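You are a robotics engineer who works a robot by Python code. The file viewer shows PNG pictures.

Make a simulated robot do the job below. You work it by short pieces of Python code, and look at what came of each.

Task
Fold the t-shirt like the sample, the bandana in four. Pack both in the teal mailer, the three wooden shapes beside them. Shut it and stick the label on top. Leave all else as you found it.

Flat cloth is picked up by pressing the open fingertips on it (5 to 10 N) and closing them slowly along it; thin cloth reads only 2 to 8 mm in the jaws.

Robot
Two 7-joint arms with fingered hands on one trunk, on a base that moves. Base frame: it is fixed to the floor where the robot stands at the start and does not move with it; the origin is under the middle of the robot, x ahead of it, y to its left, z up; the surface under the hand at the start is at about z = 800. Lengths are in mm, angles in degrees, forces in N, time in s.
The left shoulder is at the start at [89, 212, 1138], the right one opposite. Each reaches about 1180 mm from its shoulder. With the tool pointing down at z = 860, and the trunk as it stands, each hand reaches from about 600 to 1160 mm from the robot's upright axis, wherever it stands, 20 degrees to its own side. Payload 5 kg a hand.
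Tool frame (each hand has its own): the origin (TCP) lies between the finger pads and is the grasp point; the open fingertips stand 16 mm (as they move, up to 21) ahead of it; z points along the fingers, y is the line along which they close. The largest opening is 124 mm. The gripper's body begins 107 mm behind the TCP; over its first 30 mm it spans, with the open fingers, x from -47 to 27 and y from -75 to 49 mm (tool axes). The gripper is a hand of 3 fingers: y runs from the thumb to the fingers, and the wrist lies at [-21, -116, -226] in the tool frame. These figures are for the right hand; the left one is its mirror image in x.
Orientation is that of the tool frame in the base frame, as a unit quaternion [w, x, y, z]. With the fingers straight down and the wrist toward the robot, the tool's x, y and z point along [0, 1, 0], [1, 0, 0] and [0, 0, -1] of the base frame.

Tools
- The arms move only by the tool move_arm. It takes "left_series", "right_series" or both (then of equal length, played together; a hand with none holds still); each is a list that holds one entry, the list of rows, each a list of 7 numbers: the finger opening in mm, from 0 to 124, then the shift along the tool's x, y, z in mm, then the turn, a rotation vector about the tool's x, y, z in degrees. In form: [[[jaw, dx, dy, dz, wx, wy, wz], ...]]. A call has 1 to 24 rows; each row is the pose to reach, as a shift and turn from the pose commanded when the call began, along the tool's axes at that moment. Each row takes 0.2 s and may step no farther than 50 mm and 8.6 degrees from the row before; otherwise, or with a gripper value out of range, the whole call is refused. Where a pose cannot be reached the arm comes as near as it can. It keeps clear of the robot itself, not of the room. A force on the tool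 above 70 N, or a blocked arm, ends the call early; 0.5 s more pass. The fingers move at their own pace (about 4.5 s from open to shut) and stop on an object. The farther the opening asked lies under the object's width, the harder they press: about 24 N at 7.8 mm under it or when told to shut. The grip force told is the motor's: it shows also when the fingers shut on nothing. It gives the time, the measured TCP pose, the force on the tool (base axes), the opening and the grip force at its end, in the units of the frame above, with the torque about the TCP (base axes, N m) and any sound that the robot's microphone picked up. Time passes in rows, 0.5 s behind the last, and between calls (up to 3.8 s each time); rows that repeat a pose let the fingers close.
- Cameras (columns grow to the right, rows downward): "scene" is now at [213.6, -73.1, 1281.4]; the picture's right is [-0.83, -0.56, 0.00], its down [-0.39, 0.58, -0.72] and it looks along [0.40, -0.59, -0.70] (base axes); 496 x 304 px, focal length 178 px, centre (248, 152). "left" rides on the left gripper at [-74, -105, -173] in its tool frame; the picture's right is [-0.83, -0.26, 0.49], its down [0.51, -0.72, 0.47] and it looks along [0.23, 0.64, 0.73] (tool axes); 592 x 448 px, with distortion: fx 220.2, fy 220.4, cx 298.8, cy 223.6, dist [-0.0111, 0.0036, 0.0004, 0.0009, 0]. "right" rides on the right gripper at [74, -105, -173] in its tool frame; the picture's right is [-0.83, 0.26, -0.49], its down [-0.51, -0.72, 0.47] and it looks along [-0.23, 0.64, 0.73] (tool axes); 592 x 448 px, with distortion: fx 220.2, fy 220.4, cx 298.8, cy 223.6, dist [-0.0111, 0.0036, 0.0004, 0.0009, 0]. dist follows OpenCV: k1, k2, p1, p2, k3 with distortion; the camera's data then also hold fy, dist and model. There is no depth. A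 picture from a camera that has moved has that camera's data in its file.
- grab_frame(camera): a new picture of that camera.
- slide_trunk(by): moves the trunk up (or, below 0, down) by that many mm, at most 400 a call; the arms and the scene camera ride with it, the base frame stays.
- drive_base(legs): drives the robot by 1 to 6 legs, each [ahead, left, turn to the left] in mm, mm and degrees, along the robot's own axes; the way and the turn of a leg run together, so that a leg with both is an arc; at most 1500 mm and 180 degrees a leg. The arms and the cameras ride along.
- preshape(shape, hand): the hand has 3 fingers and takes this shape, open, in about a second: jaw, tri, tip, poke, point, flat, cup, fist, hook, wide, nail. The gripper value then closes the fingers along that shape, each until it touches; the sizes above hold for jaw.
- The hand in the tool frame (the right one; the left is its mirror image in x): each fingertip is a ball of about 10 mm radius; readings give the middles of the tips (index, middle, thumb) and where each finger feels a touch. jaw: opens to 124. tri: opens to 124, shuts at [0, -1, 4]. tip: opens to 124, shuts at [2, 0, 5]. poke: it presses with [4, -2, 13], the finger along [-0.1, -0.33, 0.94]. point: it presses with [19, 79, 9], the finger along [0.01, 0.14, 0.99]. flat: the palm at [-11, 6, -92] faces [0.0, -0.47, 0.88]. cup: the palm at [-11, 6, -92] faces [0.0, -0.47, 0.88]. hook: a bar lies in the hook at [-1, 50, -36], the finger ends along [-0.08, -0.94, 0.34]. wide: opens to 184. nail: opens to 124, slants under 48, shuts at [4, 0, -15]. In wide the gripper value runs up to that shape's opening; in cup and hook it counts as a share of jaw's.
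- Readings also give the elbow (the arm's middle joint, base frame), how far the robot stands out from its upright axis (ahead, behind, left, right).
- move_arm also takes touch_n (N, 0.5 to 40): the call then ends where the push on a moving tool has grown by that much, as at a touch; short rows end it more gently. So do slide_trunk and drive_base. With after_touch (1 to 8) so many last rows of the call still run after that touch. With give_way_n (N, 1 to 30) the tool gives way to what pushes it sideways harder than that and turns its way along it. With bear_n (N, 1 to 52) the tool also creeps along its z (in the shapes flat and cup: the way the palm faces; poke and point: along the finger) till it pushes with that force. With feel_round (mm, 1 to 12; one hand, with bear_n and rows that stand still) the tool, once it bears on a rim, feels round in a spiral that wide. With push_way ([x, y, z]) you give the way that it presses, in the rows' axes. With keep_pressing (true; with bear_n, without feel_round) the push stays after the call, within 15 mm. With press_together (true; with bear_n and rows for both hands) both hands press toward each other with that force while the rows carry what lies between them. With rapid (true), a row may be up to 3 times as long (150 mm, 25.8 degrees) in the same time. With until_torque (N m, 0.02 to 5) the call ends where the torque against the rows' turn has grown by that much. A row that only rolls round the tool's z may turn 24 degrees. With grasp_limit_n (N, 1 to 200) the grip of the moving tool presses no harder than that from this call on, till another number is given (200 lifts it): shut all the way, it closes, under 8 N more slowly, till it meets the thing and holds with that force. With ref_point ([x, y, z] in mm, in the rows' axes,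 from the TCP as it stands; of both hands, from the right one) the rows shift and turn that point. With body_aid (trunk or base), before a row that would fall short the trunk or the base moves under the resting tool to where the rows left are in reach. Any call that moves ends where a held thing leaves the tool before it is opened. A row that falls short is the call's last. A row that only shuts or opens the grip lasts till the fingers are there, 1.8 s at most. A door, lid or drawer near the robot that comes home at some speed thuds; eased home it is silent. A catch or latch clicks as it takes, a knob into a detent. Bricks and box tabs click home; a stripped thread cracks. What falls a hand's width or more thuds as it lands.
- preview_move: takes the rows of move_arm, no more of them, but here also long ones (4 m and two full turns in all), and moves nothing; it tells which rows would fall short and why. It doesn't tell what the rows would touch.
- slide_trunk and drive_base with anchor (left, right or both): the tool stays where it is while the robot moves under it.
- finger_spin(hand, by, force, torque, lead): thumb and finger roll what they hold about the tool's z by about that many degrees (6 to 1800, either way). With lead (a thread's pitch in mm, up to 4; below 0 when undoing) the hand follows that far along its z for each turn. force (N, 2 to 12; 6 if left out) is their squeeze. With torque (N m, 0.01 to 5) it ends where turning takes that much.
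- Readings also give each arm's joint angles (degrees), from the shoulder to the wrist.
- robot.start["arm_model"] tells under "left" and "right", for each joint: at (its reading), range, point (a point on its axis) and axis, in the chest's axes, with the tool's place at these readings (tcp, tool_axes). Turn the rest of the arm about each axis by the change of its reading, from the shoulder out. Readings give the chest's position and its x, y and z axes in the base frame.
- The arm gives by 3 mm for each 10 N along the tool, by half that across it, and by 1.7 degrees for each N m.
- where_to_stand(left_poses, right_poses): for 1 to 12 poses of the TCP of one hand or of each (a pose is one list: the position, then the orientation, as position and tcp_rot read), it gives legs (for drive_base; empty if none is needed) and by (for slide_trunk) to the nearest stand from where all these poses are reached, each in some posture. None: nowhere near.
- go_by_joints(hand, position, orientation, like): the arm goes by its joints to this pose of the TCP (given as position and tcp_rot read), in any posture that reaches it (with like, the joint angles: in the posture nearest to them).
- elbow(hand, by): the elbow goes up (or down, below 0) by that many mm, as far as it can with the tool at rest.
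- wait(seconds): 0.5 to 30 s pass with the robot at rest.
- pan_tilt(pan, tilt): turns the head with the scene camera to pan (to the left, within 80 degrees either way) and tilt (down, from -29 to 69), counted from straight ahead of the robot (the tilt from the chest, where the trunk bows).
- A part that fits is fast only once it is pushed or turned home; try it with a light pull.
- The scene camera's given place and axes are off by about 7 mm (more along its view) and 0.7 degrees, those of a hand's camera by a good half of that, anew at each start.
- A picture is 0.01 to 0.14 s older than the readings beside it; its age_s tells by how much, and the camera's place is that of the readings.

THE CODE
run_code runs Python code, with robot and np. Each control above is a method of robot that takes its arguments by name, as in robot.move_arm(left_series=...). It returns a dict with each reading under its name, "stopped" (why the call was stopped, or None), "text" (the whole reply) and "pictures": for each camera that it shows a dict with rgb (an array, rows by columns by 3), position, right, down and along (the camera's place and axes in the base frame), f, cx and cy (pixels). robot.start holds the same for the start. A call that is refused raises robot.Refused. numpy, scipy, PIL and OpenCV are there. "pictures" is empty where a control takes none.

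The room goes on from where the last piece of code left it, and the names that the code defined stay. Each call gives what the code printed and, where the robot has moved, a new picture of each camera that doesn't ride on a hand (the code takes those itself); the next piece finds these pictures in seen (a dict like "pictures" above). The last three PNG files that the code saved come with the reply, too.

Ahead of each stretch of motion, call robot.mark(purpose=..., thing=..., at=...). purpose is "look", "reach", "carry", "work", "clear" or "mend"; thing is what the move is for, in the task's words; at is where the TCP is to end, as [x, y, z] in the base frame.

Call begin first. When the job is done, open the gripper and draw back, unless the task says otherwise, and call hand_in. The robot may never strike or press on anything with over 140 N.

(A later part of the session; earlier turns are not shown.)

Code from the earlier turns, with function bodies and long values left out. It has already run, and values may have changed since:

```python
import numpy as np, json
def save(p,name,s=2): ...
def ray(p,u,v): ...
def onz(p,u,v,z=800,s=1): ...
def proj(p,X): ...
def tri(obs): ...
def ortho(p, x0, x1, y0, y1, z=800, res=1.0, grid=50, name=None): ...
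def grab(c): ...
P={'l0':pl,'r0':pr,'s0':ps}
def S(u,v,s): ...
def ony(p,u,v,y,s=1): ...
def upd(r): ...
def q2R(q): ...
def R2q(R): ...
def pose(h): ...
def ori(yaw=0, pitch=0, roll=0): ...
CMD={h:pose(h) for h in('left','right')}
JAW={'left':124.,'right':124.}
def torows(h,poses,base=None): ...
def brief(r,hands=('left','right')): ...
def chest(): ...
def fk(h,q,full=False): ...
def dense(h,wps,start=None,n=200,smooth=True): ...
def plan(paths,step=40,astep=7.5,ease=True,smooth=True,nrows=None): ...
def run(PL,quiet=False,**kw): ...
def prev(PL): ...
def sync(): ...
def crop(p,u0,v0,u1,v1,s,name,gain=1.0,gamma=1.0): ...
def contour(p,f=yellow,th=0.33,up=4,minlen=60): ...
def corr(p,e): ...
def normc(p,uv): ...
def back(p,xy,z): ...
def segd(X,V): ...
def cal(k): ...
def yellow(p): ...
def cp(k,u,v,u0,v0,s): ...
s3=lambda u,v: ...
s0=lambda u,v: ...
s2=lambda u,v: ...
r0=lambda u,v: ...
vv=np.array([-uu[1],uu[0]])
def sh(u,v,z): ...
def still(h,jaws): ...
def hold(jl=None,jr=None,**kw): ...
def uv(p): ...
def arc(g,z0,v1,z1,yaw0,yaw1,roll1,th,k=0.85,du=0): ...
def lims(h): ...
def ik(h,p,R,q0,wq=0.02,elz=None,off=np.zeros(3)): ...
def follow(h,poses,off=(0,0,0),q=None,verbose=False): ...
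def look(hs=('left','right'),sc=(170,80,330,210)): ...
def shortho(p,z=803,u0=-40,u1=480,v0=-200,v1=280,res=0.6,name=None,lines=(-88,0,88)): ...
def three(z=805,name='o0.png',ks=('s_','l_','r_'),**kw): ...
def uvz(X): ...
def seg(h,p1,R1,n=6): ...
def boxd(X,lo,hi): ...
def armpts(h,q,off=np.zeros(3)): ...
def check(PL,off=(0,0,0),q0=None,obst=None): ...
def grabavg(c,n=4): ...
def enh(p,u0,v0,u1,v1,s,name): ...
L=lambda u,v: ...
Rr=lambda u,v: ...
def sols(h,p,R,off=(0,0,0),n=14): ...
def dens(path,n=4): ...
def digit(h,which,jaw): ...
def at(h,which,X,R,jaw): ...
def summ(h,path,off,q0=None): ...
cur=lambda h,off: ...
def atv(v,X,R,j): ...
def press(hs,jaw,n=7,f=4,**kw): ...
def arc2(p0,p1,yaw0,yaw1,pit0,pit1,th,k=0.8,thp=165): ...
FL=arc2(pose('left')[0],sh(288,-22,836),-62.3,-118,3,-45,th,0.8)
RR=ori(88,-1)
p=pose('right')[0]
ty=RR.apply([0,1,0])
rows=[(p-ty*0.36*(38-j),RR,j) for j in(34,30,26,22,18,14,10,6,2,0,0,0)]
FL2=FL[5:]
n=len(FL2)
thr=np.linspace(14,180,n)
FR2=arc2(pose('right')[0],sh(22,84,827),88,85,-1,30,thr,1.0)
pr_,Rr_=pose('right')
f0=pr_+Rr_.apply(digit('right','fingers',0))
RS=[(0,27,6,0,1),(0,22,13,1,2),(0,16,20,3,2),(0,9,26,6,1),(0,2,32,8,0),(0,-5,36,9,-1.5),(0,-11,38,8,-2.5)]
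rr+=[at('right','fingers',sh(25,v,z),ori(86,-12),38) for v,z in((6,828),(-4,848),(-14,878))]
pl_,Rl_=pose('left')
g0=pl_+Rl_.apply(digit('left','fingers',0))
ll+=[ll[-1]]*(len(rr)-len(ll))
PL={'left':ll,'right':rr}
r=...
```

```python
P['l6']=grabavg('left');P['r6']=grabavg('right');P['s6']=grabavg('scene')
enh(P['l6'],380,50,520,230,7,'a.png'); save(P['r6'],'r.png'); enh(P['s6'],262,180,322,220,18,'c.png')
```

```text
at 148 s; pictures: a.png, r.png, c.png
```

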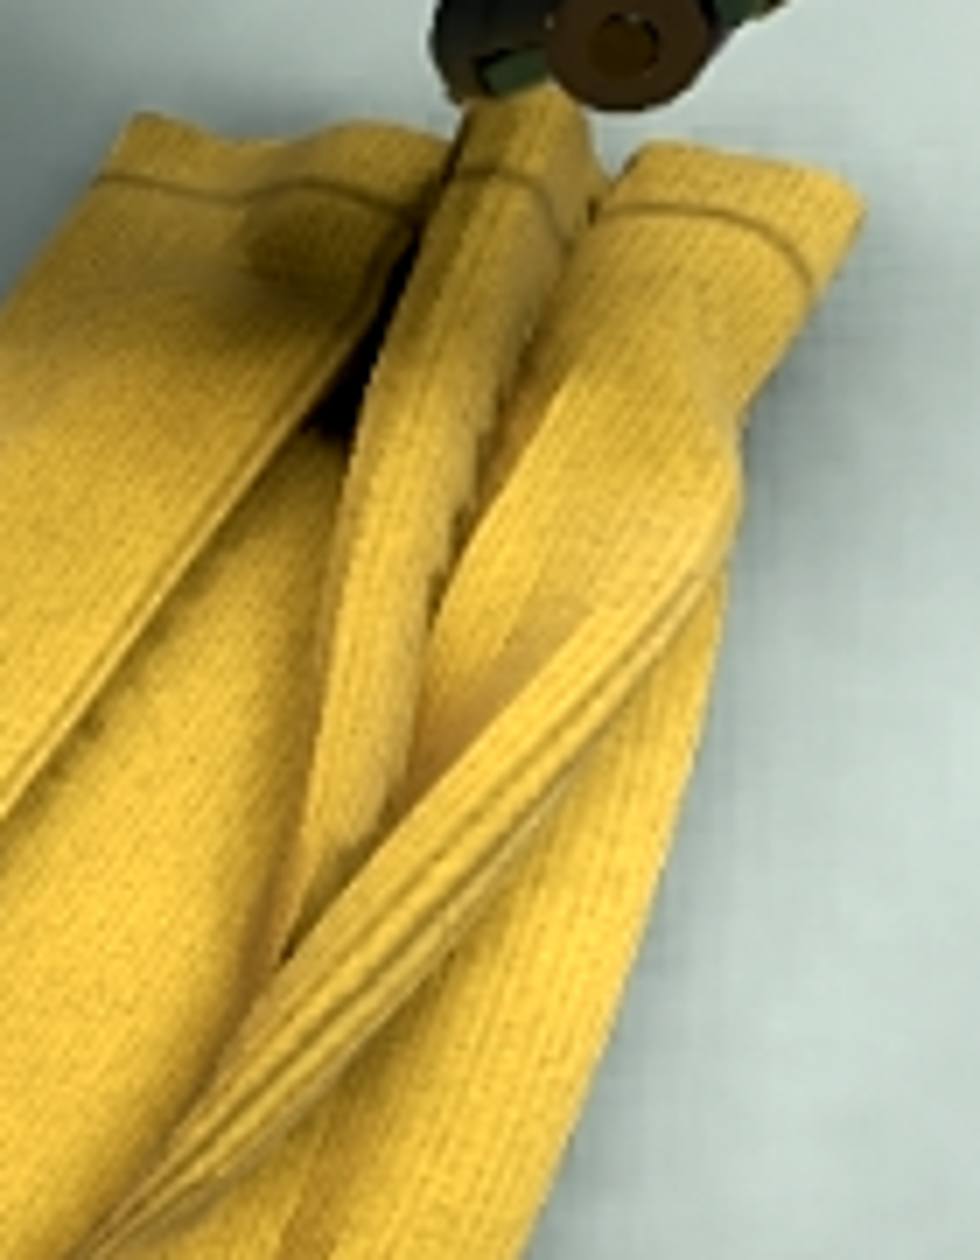

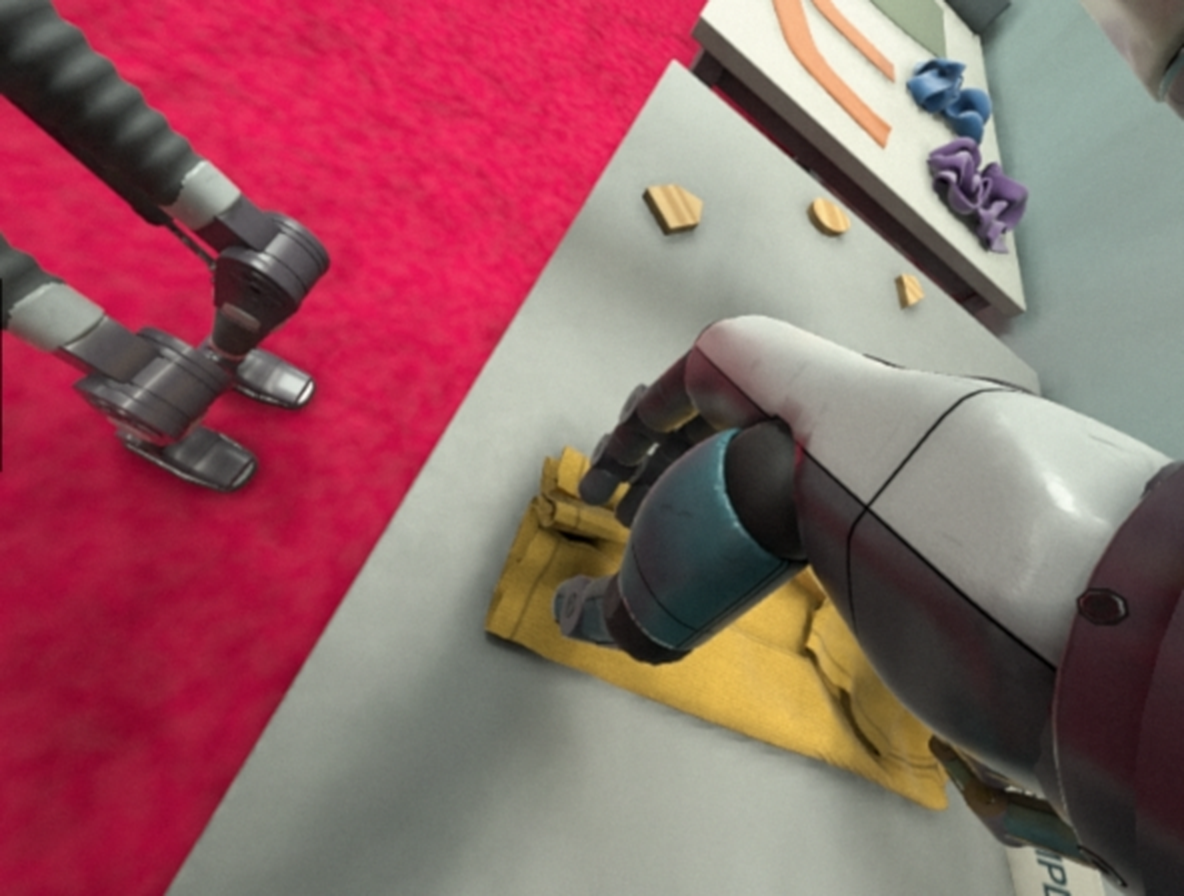

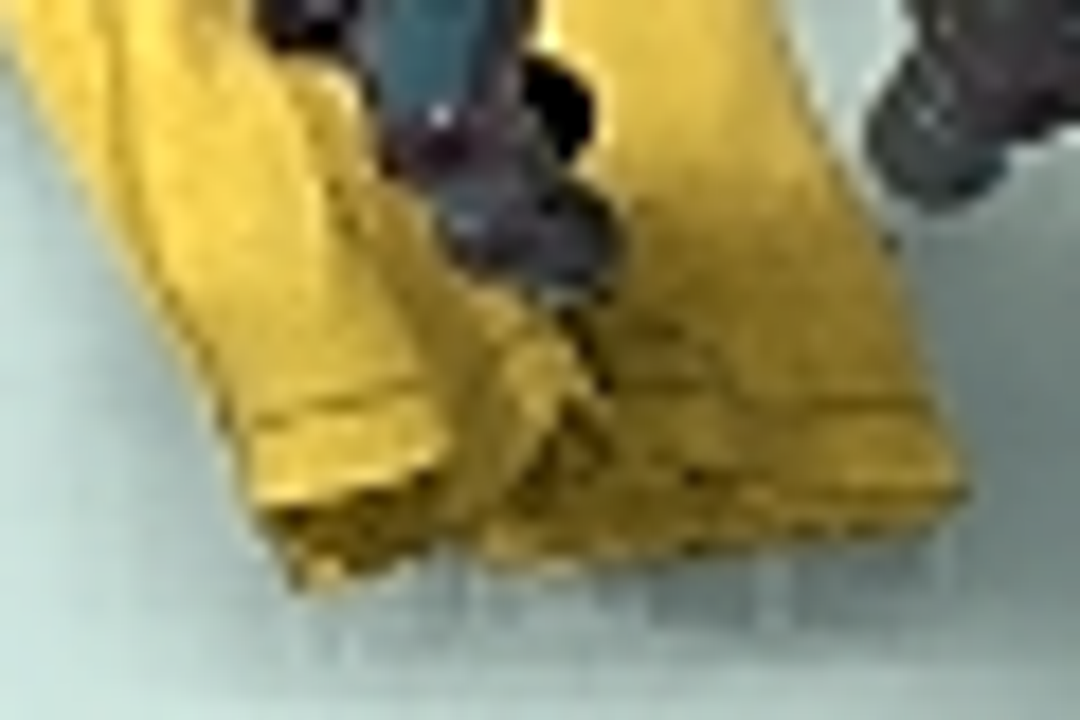

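```python
for nm,o in [('corner',[cp('l6',865,205,380,50,7),cp('s6',258,505,262,180,18),cp('r6',567,448,0,0,2)]),('inner',[cp('l6',645,145,380,50,7),cp('s6',447,455,262,180,18)]),('right corner',[cp('l6',135,115,380,50,7),cp('s6',965,495,262,180,18),cp('r6',487,630,0,0,2)]),('foot',[cp('s6',305,590,262,180,18),cp('r6',546,458,0,0,2)])]:
    X,e=tri(o); print(nm,uvz(X),np.round(e,1))
Rp=ori(55,20); Rh=ori(-88,18)
PL=plan({'left':[(sh(150,40,900),ori(-100,0),40),at('left','thumb',sh(10,66,870),Rh,52),at('left','thumb',sh(8,58,824),Rh,52)],
         'right':[at('right','thumb',sh(22,-84,880),ori(70,8),20),at('right','thumb',sh(22,-80,850),Rp,5),at('right','thumb',sh(22,-80,826),Rp,0)]},step=25)
r=prev(PL); check(PL)
```

```text
corner [  0.3  26.1 820.3] [0.2 1.9 1.9]
inner [  2.3  -5.7 826.5] [0.1 0.1]
right corner [  1.1 -94.2 813.3] [1.5 2.3 2.6]
foot [ -7.3  18.3 806.4] [2.2 2.2]
16 rows: every row is in reach
left fingertips at the last pose, as now bent (base frame): [[450.0, -123.0, 840.0], [474.0, -123.0, 840.0], [456.0, -79.0, 827.0]]
right fingertips at the last pose, as now bent (base frame): [[479.0, -170.0, 834.0], [498.0, -184.0, 834.0], [455.0, -221.0, 815.0]]
left ik err 0.0 margin 17.7 table (76, 3, 15) {'lid': (148, 13, 0), 'box': (220, 13, 0)} q [ 94.1  40.2 -73.7 125.1  78.7 -45.2 -10.9] elbow [364.1 504.7 955.1]
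right ik err 0.0 margin 7.9 table (98, 13, 15) {'lid': (141, 8, 3), 'box': (67, 8, 15)} q [ 134.2   84.8 -122.   135.2   83.5  -17.6   -9.7] elbow [  94.3 -674.1 1132.1]
at 148 s; pictures: scene
```

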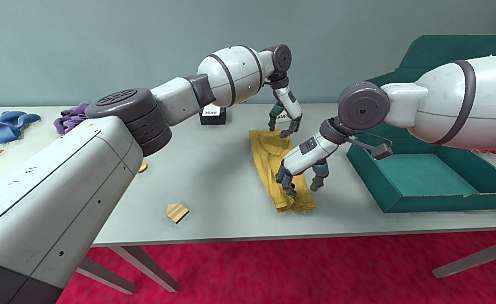

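```python
PL=plan({'left':[(sh(150,40,900),ori(-100,0),40),at('left','thumb',sh(14,62,865),Rh,46),at('left','thumb',sh(13,52,815),Rh,46)],
         'right':[at('right','thumb',sh(22,-86,880),ori(70,8),16),at('right','thumb',sh(22,-82,850),Rp,14),at('right','thumb',sh(22,-82,826),Rp,14)]},step=25)
r=prev(PL)
if check(PL) and 'every row is in reach' in r['text']:
    robot.mark(purpose='mend',thing='t-shirt hem',at=list(PL['left'][-1][0]))
    r=run(PL)
    r=press(['right'],14,8,6,push_way=list(Rp.inv().apply([0,0,-1.])),keep_pressing=True)
    look(sc=(230,140,350,230)); crop(P['l_'],220,170,440,380,5,'l.png',1.2)
```

```text
16 rows: every row is in reach
left fingertips at the last pose, as now bent (base frame): [[455.0, -127.0, 830.0], [479.0, -127.0, 830.0], [461.0, -82.0, 817.0]]
right fingertips at the last pose, as now bent (base frame): [[483.0, -166.0, 837.0], [502.0, -181.0, 836.0], [458.0, -217.0, 818.0]]
left ik err 0.0 margin 18.6 table (71, 3, 15) {'lid': (148, 13, 0), 'box': (221, 13, 0)} q [ 93.5  39.6 -74.1 124.   78.5 -44.7 -11.9] elbow [364.5 500.9 950. ]
right ik err 0.0 margin 8.0 table (100, 13, 15) {'lid': (141, 8, 3), 'box': (70, 8, 15)} q [ 134.3   84.1 -121.8  135.    82.6  -17.6   -8.2] elbow [ 100.2 -673.2 1133.6]
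t 151.9 stopped: None
  left [461.4, -104.1, 828.4] F [0.4, -0.2, 0.0] open 43.4 grip 0.1 J [93.6, 39.7, -74.1, 124.0, 78.7, -44.7, -12.3] elb [363.9, 501.0, 949.9]
  right [474.0, -195.4, 831.5] F [-0.1, -0.4, 0.4] open 12.6 grip 0.0 J [131.6, 84.2, -119.1, 135.0, 82.0, -18.0, -7.9] elb [98.9, -672.9, 1131.0]
  > left joints allow a turn about the tool's z of: [190.0, -150.0]
  > right joints allow a turn about the tool's z of: [0.0, 0.0]
  > stops so far: 1
t 154.0 stopped: None
  right [473.5, -194.7, 821.7] F [-0.5, -0.5, 5.8] open 14.0 grip 0.1 J [130.3, 83.8, -119.4, 134.6, 80.3, -17.0, -7.1] elb [102.9, -672.9, 1129.1]
  > right joints allow a turn about the tool's z of: [0.0, 0.0]
  > stops so far: 1
at 154 s; pictures: scene, r.png, s.png, l.png
```

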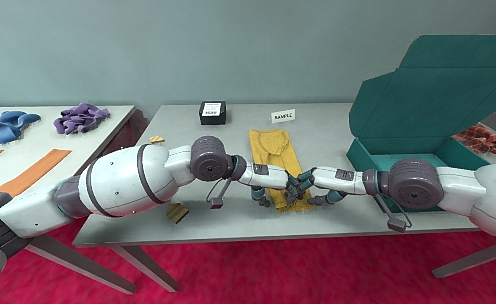

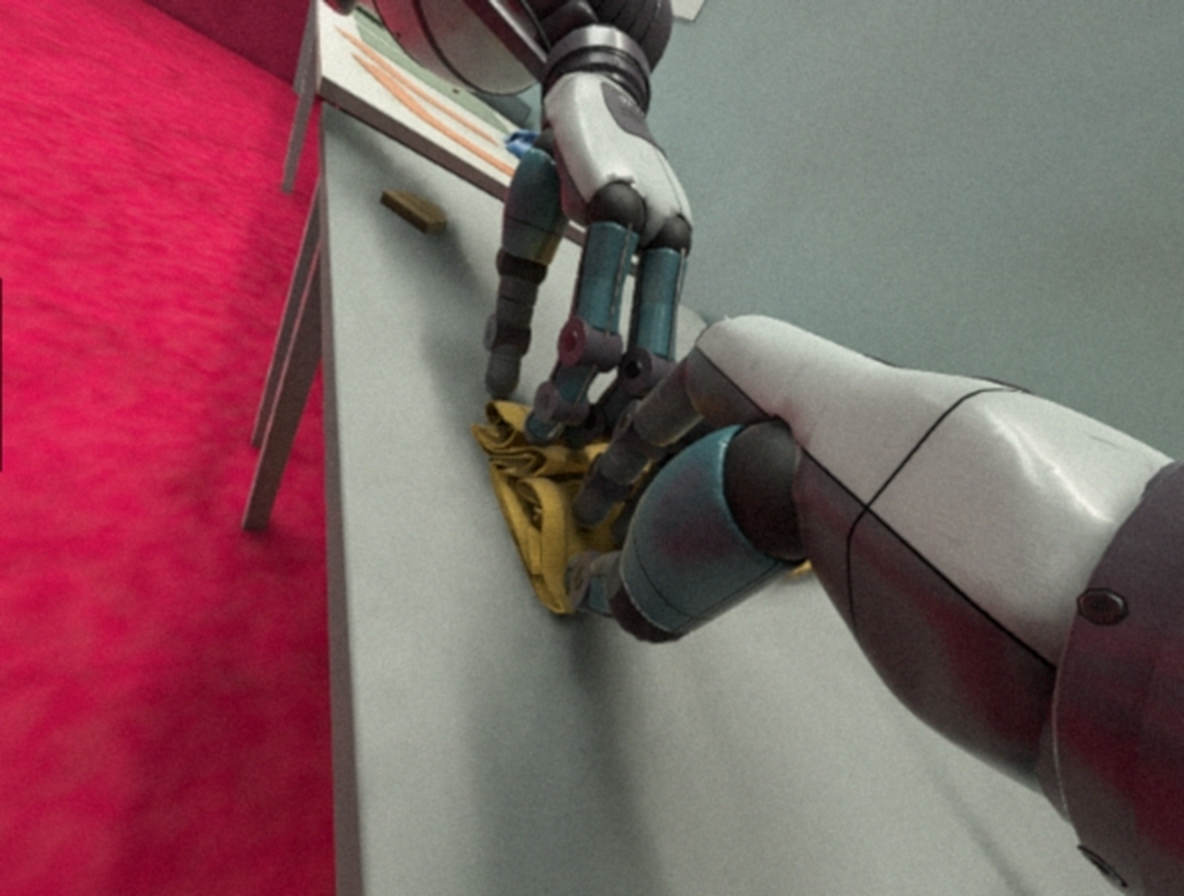

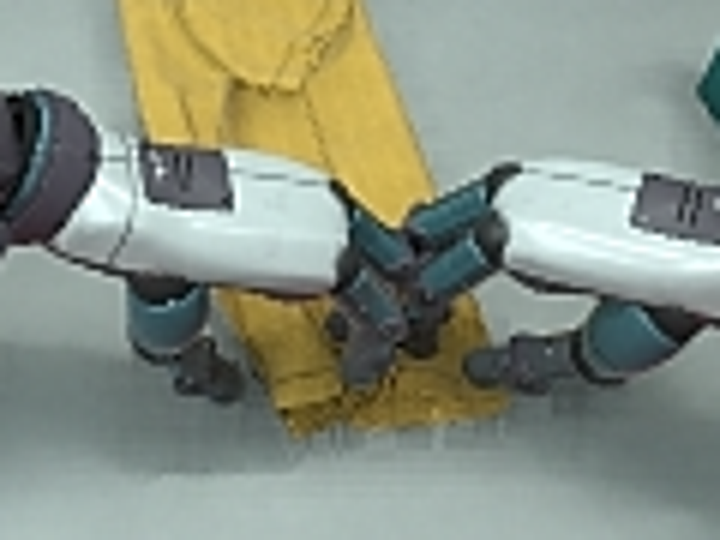

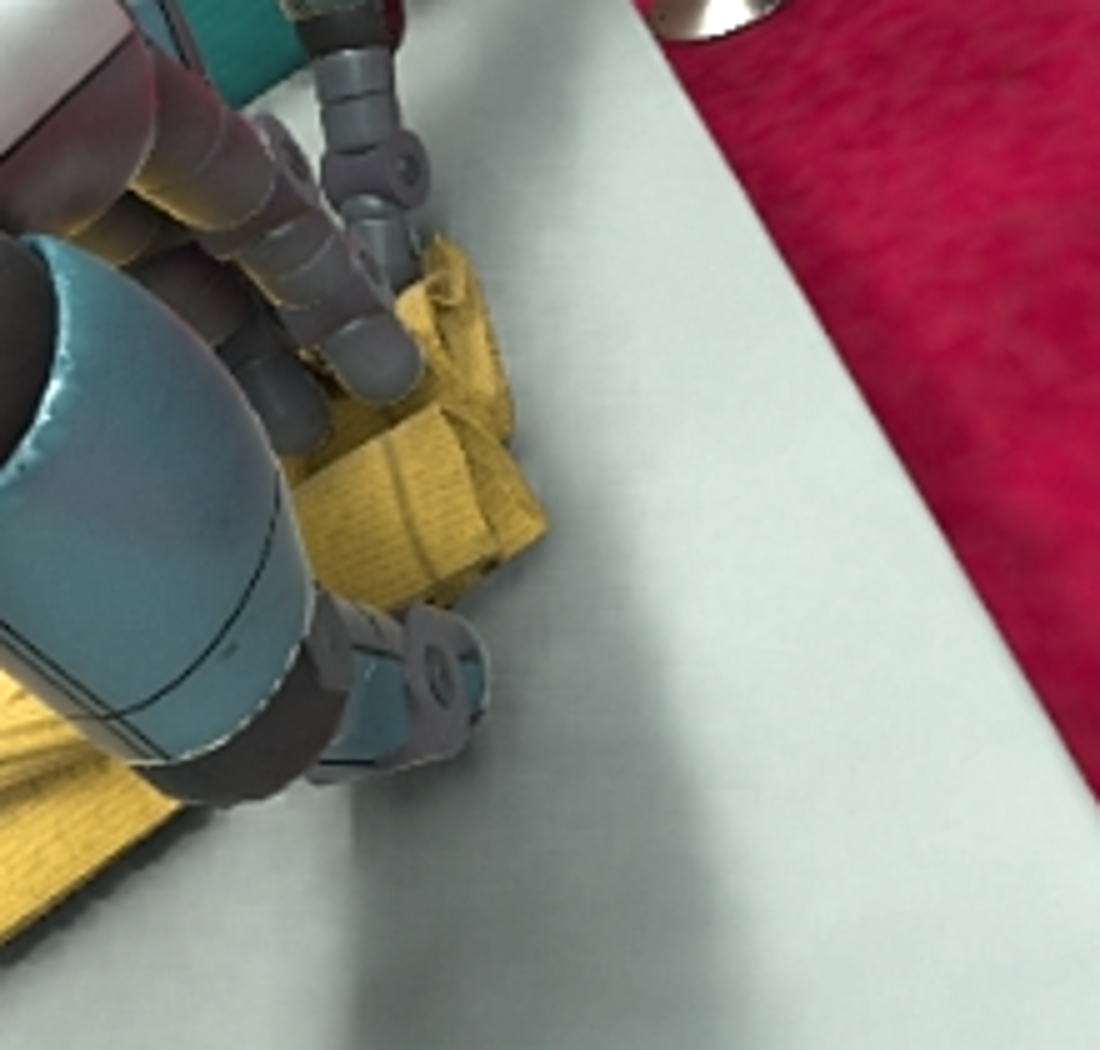

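```python
rows=[at('left','thumb',sh(13,v,z),Rh,j) for v,z,j in [(46,813,41),(40,812.5,36),(35,813,31),(31,815,26),(28,818,21),(26,820,16),(25,821,11),(25,821,6),(25,821,0),(25,821,0),(25,821,0),(25,821,0)]]
r=run({'left':rows}); print(r['left_fingertips'],r['right_wrist_force'])
look(sc=None); crop(P['l_'],220,170,440,380,5,'l.png',1.2); crop(P['r_'],210,170,330,320,7,'r.png',1.6,0.9)
```

```text
t 157.1 stopped: None
  left [459.3, -109.0, 827.2] F [0.7, -0.3, -0.2] open 0.0 grip 24.3 J [93.9, 39.2, -74.7, 124.0, 77.9, -44.4, -11.3] elb [367.9, 498.1, 950.0]
  > left joints allow a turn about the tool's z of: [190.0, -100.0]
  > stops so far: 1
[[-10.6, 3.3, 5.1], [16.7, 3.7, 4.5], [0.8, -9.0, 3.9]] [-0.2, -0.6, 7.8]
at 160 s; pictures: scene, l.png, r.png
```

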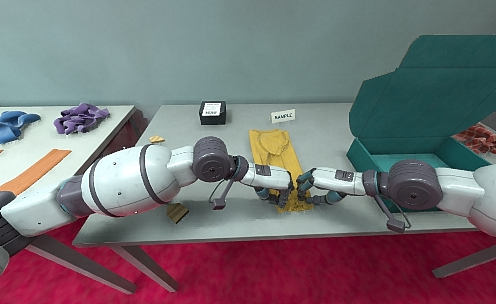

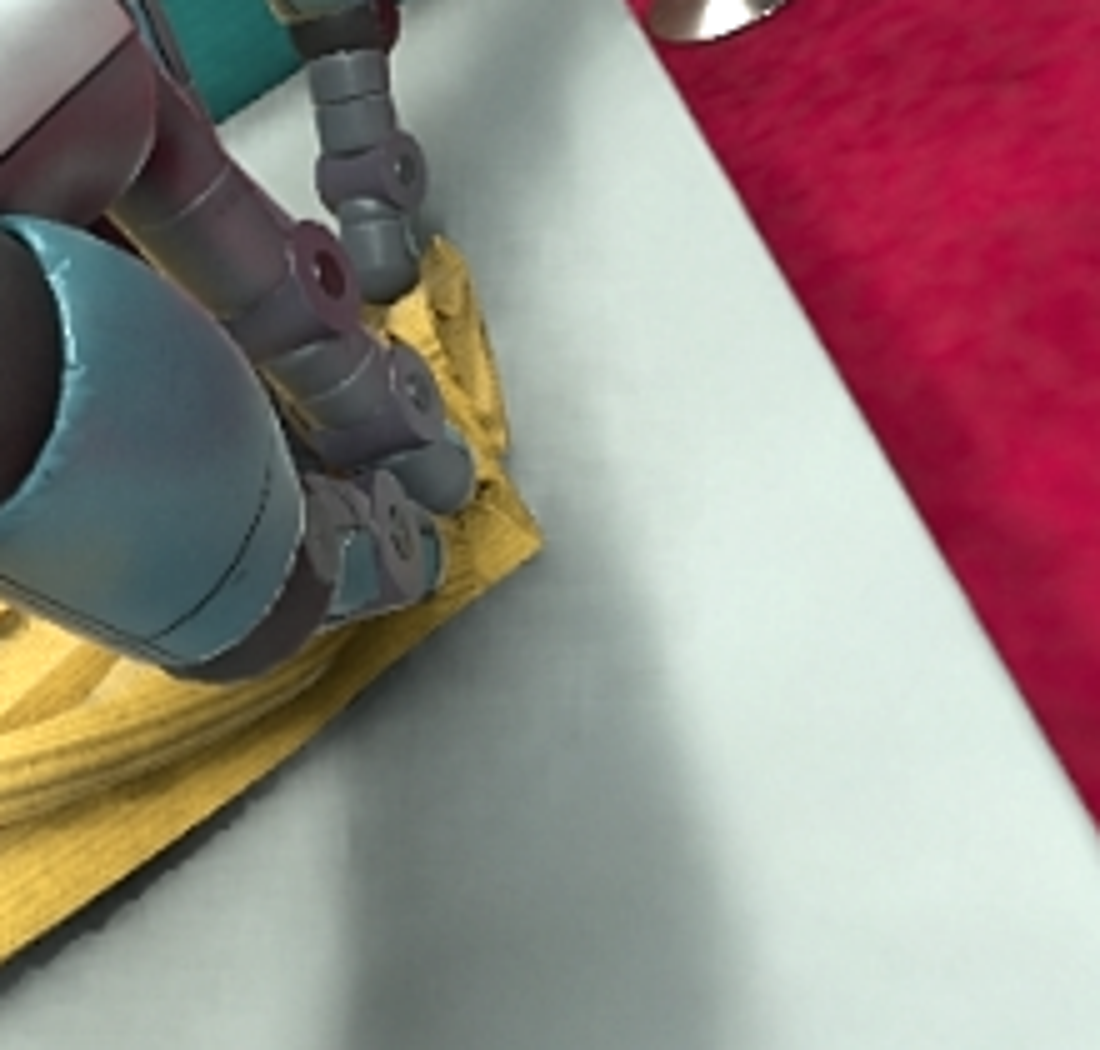

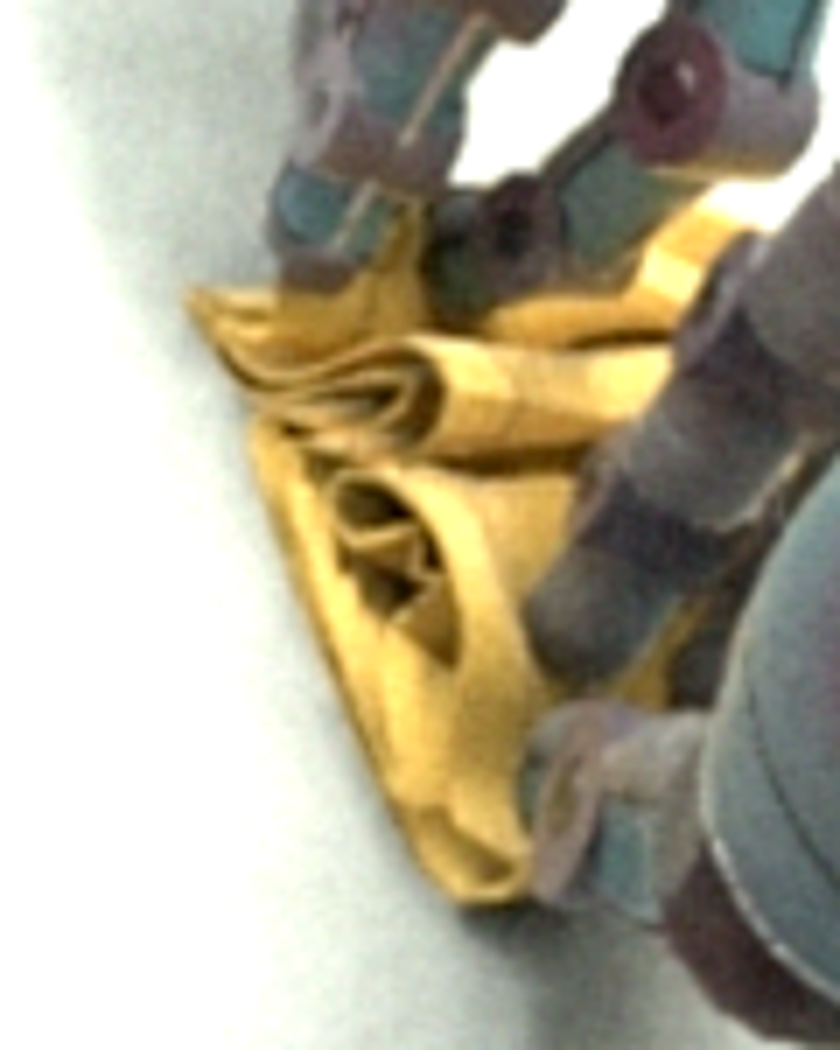

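```python
PL=plan({'left':[(sh(13,32,842),Rh,0),(sh(14,80,842),Rh,0),(sh(16,138,830),Rh,0)]},step=14)
r=prev(PL)
if check(PL) and 'every row is in reach' in r['text']:
    r=run(PL); print(r['left_fingertips'],r['right_wrist_force'])
    look(sc=(200,110,340,230)); three(z=806,res=0.8,v0=-130,v1=200)
```

```text
11 rows: every row is in reach
left fingertips at the last pose, as now bent (base frame): [[455.0, 11.0, 827.0], [482.0, 8.0, 827.0], [468.0, 20.0, 825.0]]
left ik err 0.0 margin 17.3 table (74, 3, 0) {'lid': (300, 13, 0), 'box': (299, 13, 0)} q [ 91.4  54.2 -70.5 126.5  94.2 -43.9 -28.7] elbow [287.8 591.  982.8]
t 162.9 stopped: None
  left [465.1, 13.3, 830.7] F [0.2, -0.7, -0.1] open 0.0 grip 24.5 J [90.9, 54.3, -70.1, 126.7, 94.4, -43.9, -29.2] elb [286.1, 591.9, 982.0]
  > left joints allow a turn about the tool's z of: [180.0, -160.0]
  > stops so far: 1
[[-11.0, 1.5, 3.9], [15.8, 5.1, 5.6], [2.3, -7.9, 3.5]] [-0.7, 1.1, 6.8]
at 163 s; pictures: scene, r.png, s.png, o0.png
```

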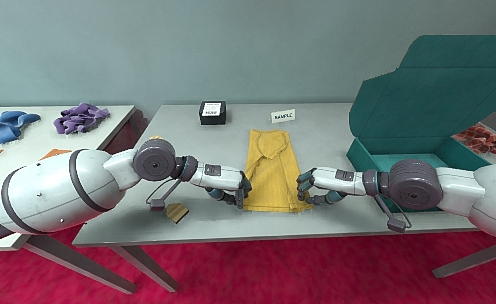

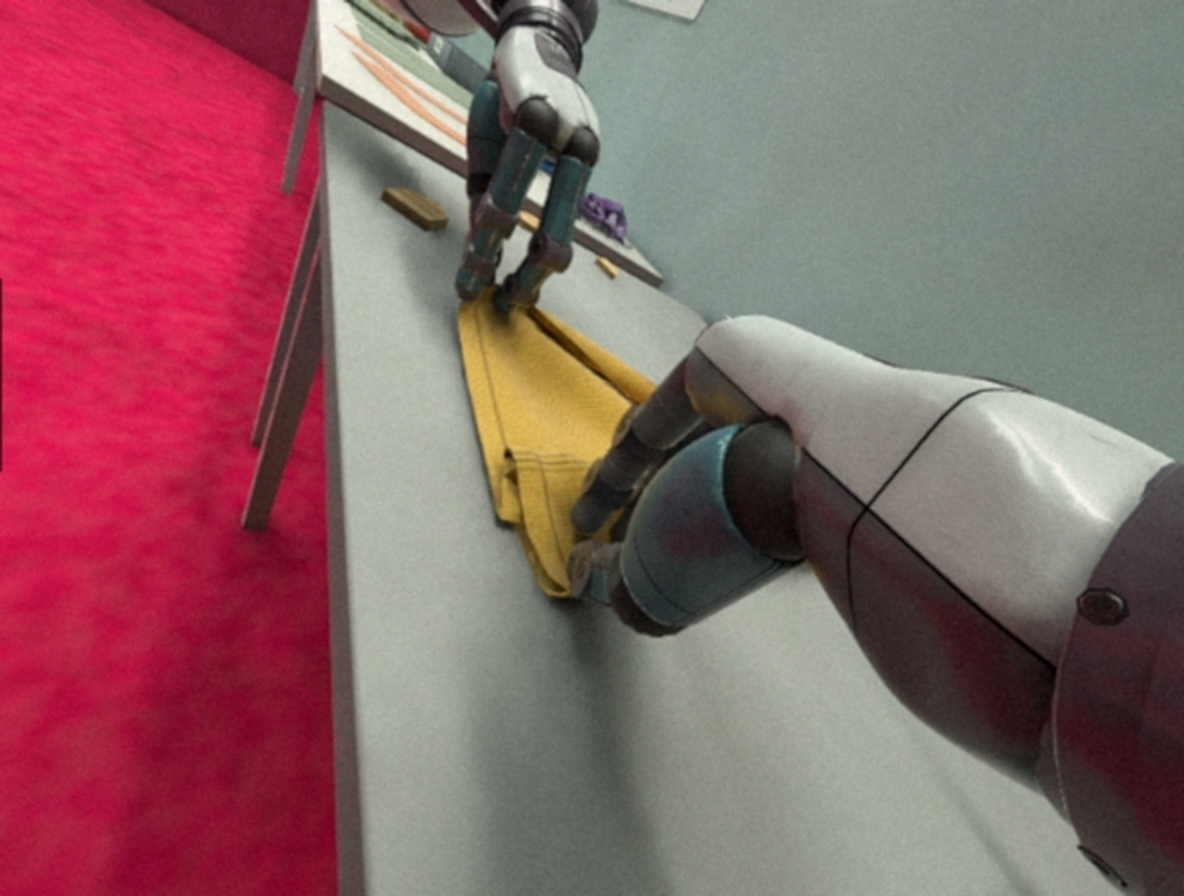

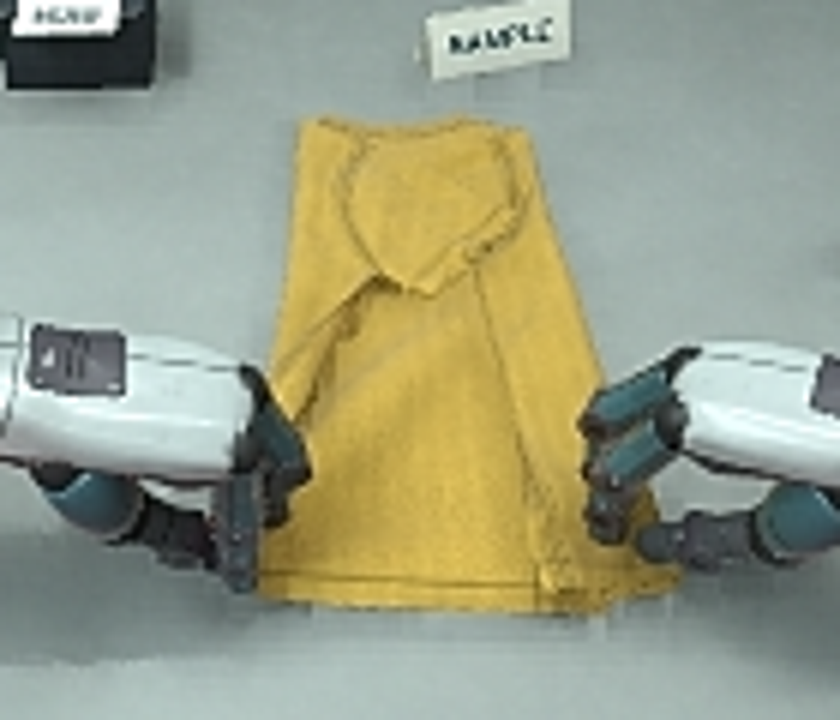

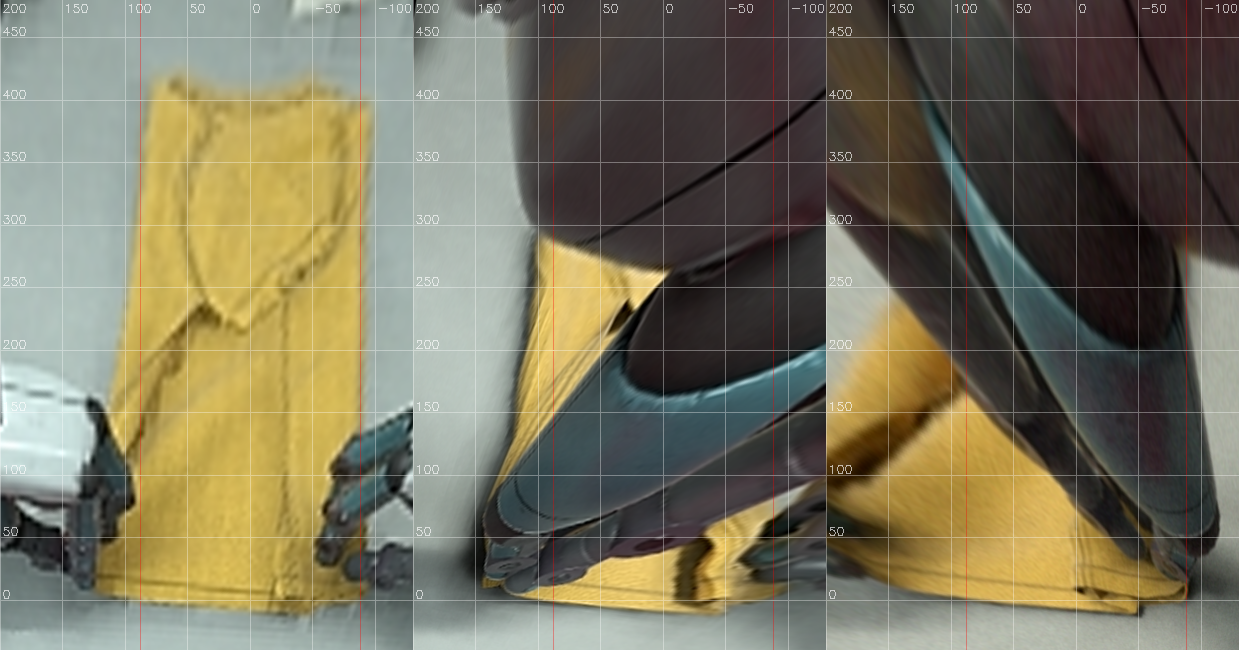

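```python
r=run({'left':[(sh(18,146,828),Rh,0),(sh(20,153,826),Rh,0),(sh(21,157,825),Rh,0)]}); print(r['right_wrist_force'])
P['r_']=grab('right'); crop(P['r_'],210,130,330,320,5,'a.png',1.4,0.9)
Fh=arc2(pose('left')[0],sh(11,19,828),-88,-92,18,-42,np.r_[12,np.arange(26,175,13),180],0.85)
PL={'left':Fh}
r=prev(PL); check(PL)
```

```text
t 164.4 stopped: None
  left [471.3, 31.8, 825.5] F [0.2, -1.7, -0.2] open 0.0 grip 24.2 J [89.9, 56.1, -69.1, 125.7, 97.4, -44.3, -33.3] elb [273.9, 601.1, 984.0]
  > left joints allow a turn about the tool's z of: [170.0, -160.0]
  > stops so far: 1
[0.0, 0.9, 6.0]
14 rows: every row is in reach
left fingertips at the last pose, as now bent (base frame): [[447.0, -103.0, 825.0], [474.0, -106.0, 821.0], [460.0, -98.0, 832.0]]
left ik err 0.0 margin 17.1 table (55, 13, 13) {'lid': (201, 8, 13), 'box': (207, 13, 13)} q [117.8  10.1 -92.1 106.9  84.1 -93.7   5.1] elbow [ 495.6  270.8 1087.2]
at 164 s; pictures: scene, a.png
```

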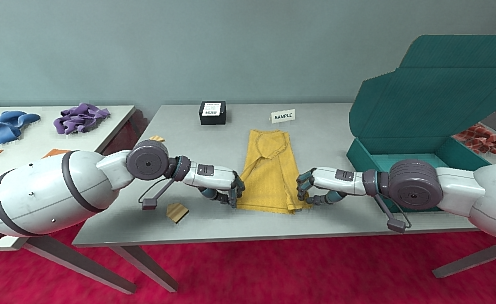

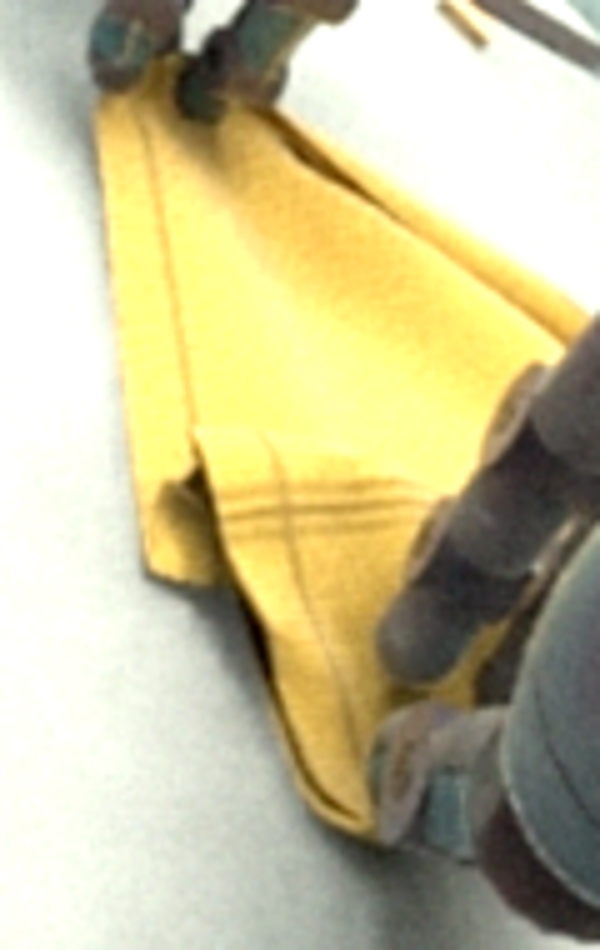

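```python
p0=pose('right')[0]; CMD['right']=(p0,Rp)
tt=np.r_[0,0,np.linspace(0.08,1,len(Fh)-2)]
FRr=[(p0+np.array([-10*t,-75*t**1.5,110*t**0.8]),ori(55-25*t,20-20*t),14+26*t) for t in tt]
PL={'left':Fh,'right':FRr}
r=prev(PL)
if check(PL) and 'every row is in reach' in r['text']:
    robot.mark(purpose='work',thing='t-shirt',at=list(Fh[-1][0]))
    r=run(PL)
    look(sc=(200,110,340,230)); three(z=808,res=0.8,v0=-130,v1=200)
```

```text
14 rows: every row is in reach
left fingertips at the last pose, as now bent (base frame): [[447.0, -103.0, 825.0], [474.0, -106.0, 821.0], [460.0, -98.0, 832.0]]
right fingertips at the last pose, as now bent (base frame): [[470.0, -257.0, 922.0], [484.0, -277.0, 923.0], [453.0, -276.0, 925.0]]
left ik err 0.0 margin 17.1 table (55, 13, 13) {'lid': (201, 8, 13), 'box': (207, 13, 13)} q [117.8  10.1 -92.1 106.9  84.1 -93.7   5.1] elbow [ 495.6  270.8 1087.2]
right ik err 0.0 margin 3.2 table (86, 13, 0) {'lid': (169, 13, 13), 'box': (57, 8, 0)} q [ 143.    86.9 -106.8  140.    76.5  -57.1   27.4] elbow [  78.2 -676.2 1146.9]
t 167.6 stopped: None
  left [456.8, -105.8, 828.3] F [-0.4, -0.1, 1.3] open 0.0 grip 24.2 J [118.1, 10.1, -92.2, 107.0, 84.2, -93.6, 5.3] elb [495.9, 271.1, 1088.1]
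  right [463.0, -269.3, 927.4] F [0.1, 0.3, 0.1] open 39.5 grip 0.1 J [139.9, 86.9, -103.7, 140.1, 76.4, -57.5, 27.7] elb [79.9, -676.0, 1144.9]
  > left joints allow a turn about the tool's z of: [50.0, -120.0]
  > right joints allow a turn about the tool's z of: [10.0, -160.0]
  > stops so far: 1
at 171 s; pictures: scene, r.png, s.png, o0.png
```

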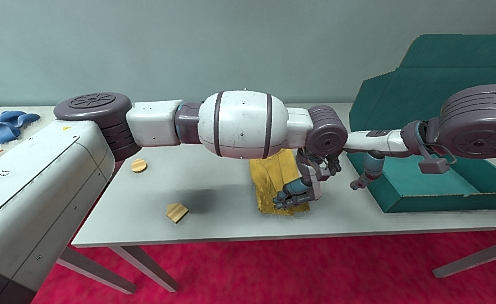

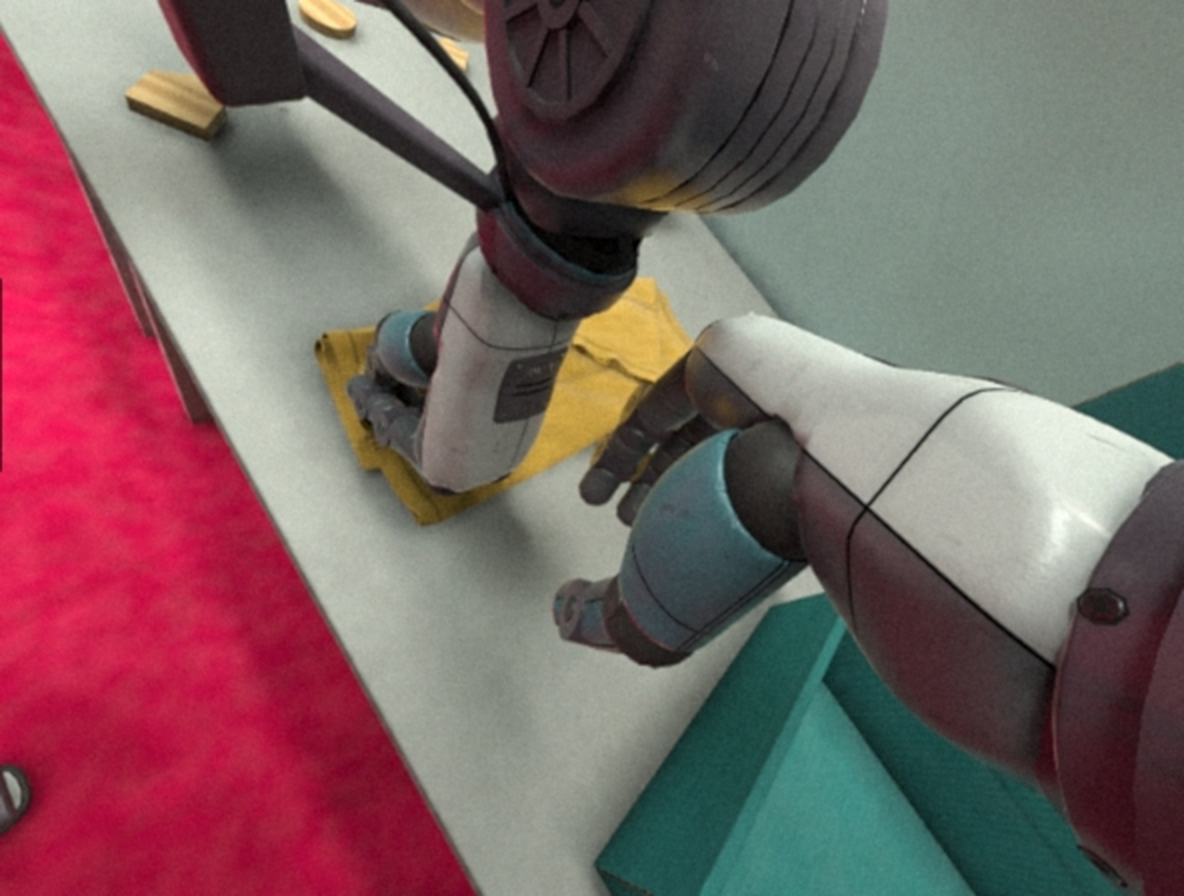

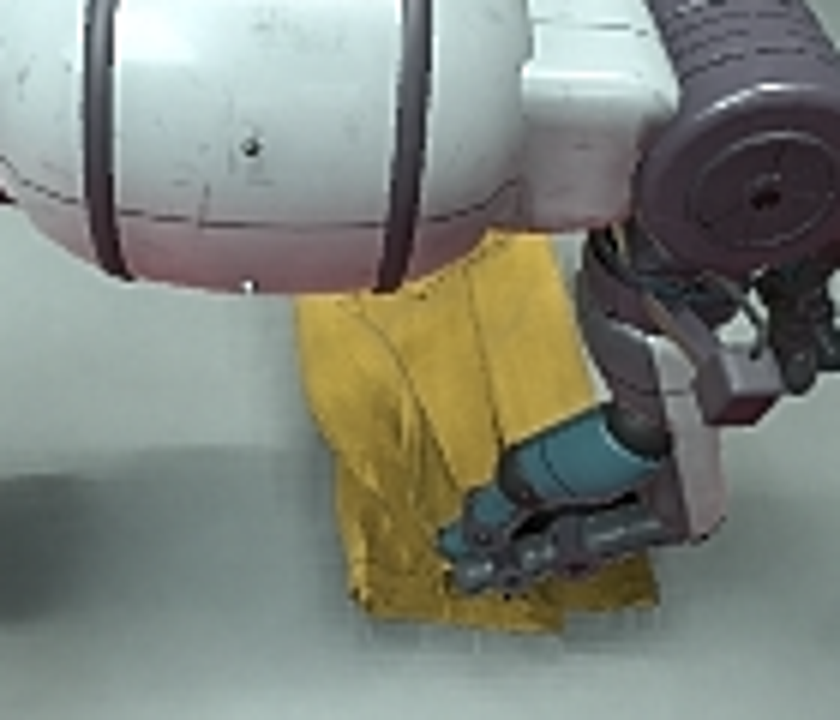

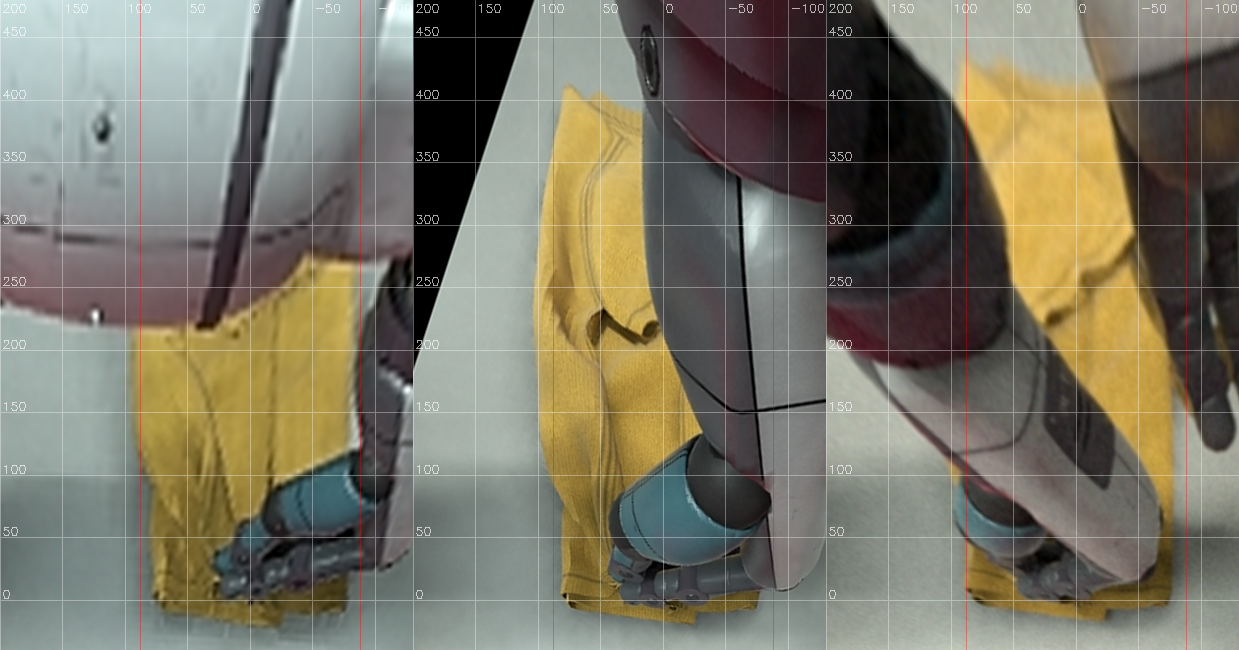

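```python
R42=ori(-92,-42)
f0=sh(4,38,829)+R42.apply(digit('left','fingers',0))
rows=[(sh(8,27,831),R42,0),(sh(5,35,830),R42,0),(sh(4,38,829),R42,0)]+[at('left','fingers',f0,R42,j) for j in(5,10,14,14)]+[at('left','fingers',f0+[0,-d,dz],R42,14) for d,dz in((8,2),(20,6),(32,16))]
robot.mark(purpose='clear',thing='t-shirt',at=list(sh(150,110,960)))
sv=dict(CMD),dict(JAW); CMD['left']=rows[-1][:2]; JAW['left']=14
B=plan({'left':[(sh(20,10,900),ori(-75,-25),20),(sh(150,110,960),ori(-25,0),40)]},step=40)
CMD.update(sv[0]); JAW.update(sv[1])
PL={'left':rows+B['left']}
r=prev(PL)
if check(PL) and 'every row is in reach' in r['text']:
    r=run(PL)
    look(sc=(200,110,340,230)); three(z=808,res=0.8,v0=-130,v1=200); save(P['l_'],'l.png')
```

```text
22 rows: every row is in reach
left fingertips at the last pose, as now bent (base frame): [[595.0, -28.0, 956.0], [612.0, -7.0, 954.0], [595.0, -11.0, 957.0]]
left ik err 0.0 margin 20.2 table (56, 13, 2) {'lid': (200, 8, 9), 'box': (200, 13, 9)} q [117.1  36.2 -76.  121.2  59.  -81.9  58.7] elbow [ 426.8  476.6 1098.1]
t 176.7 stopped: None
  left [599.4, -18.1, 959.8] F [0.2, 0.0, 0.0] open 38.9 grip 0.1 J [117.8, 36.6, -77.0, 121.1, 59.7, -80.9, 58.8] elb [425.0, 479.0, 1104.1]
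  > left joints allow a turn about the tool's z of: [220.0, -150.0]
  > stops so far: 1
at 177 s; pictures: scene, s.png, o0.png, l.png
```

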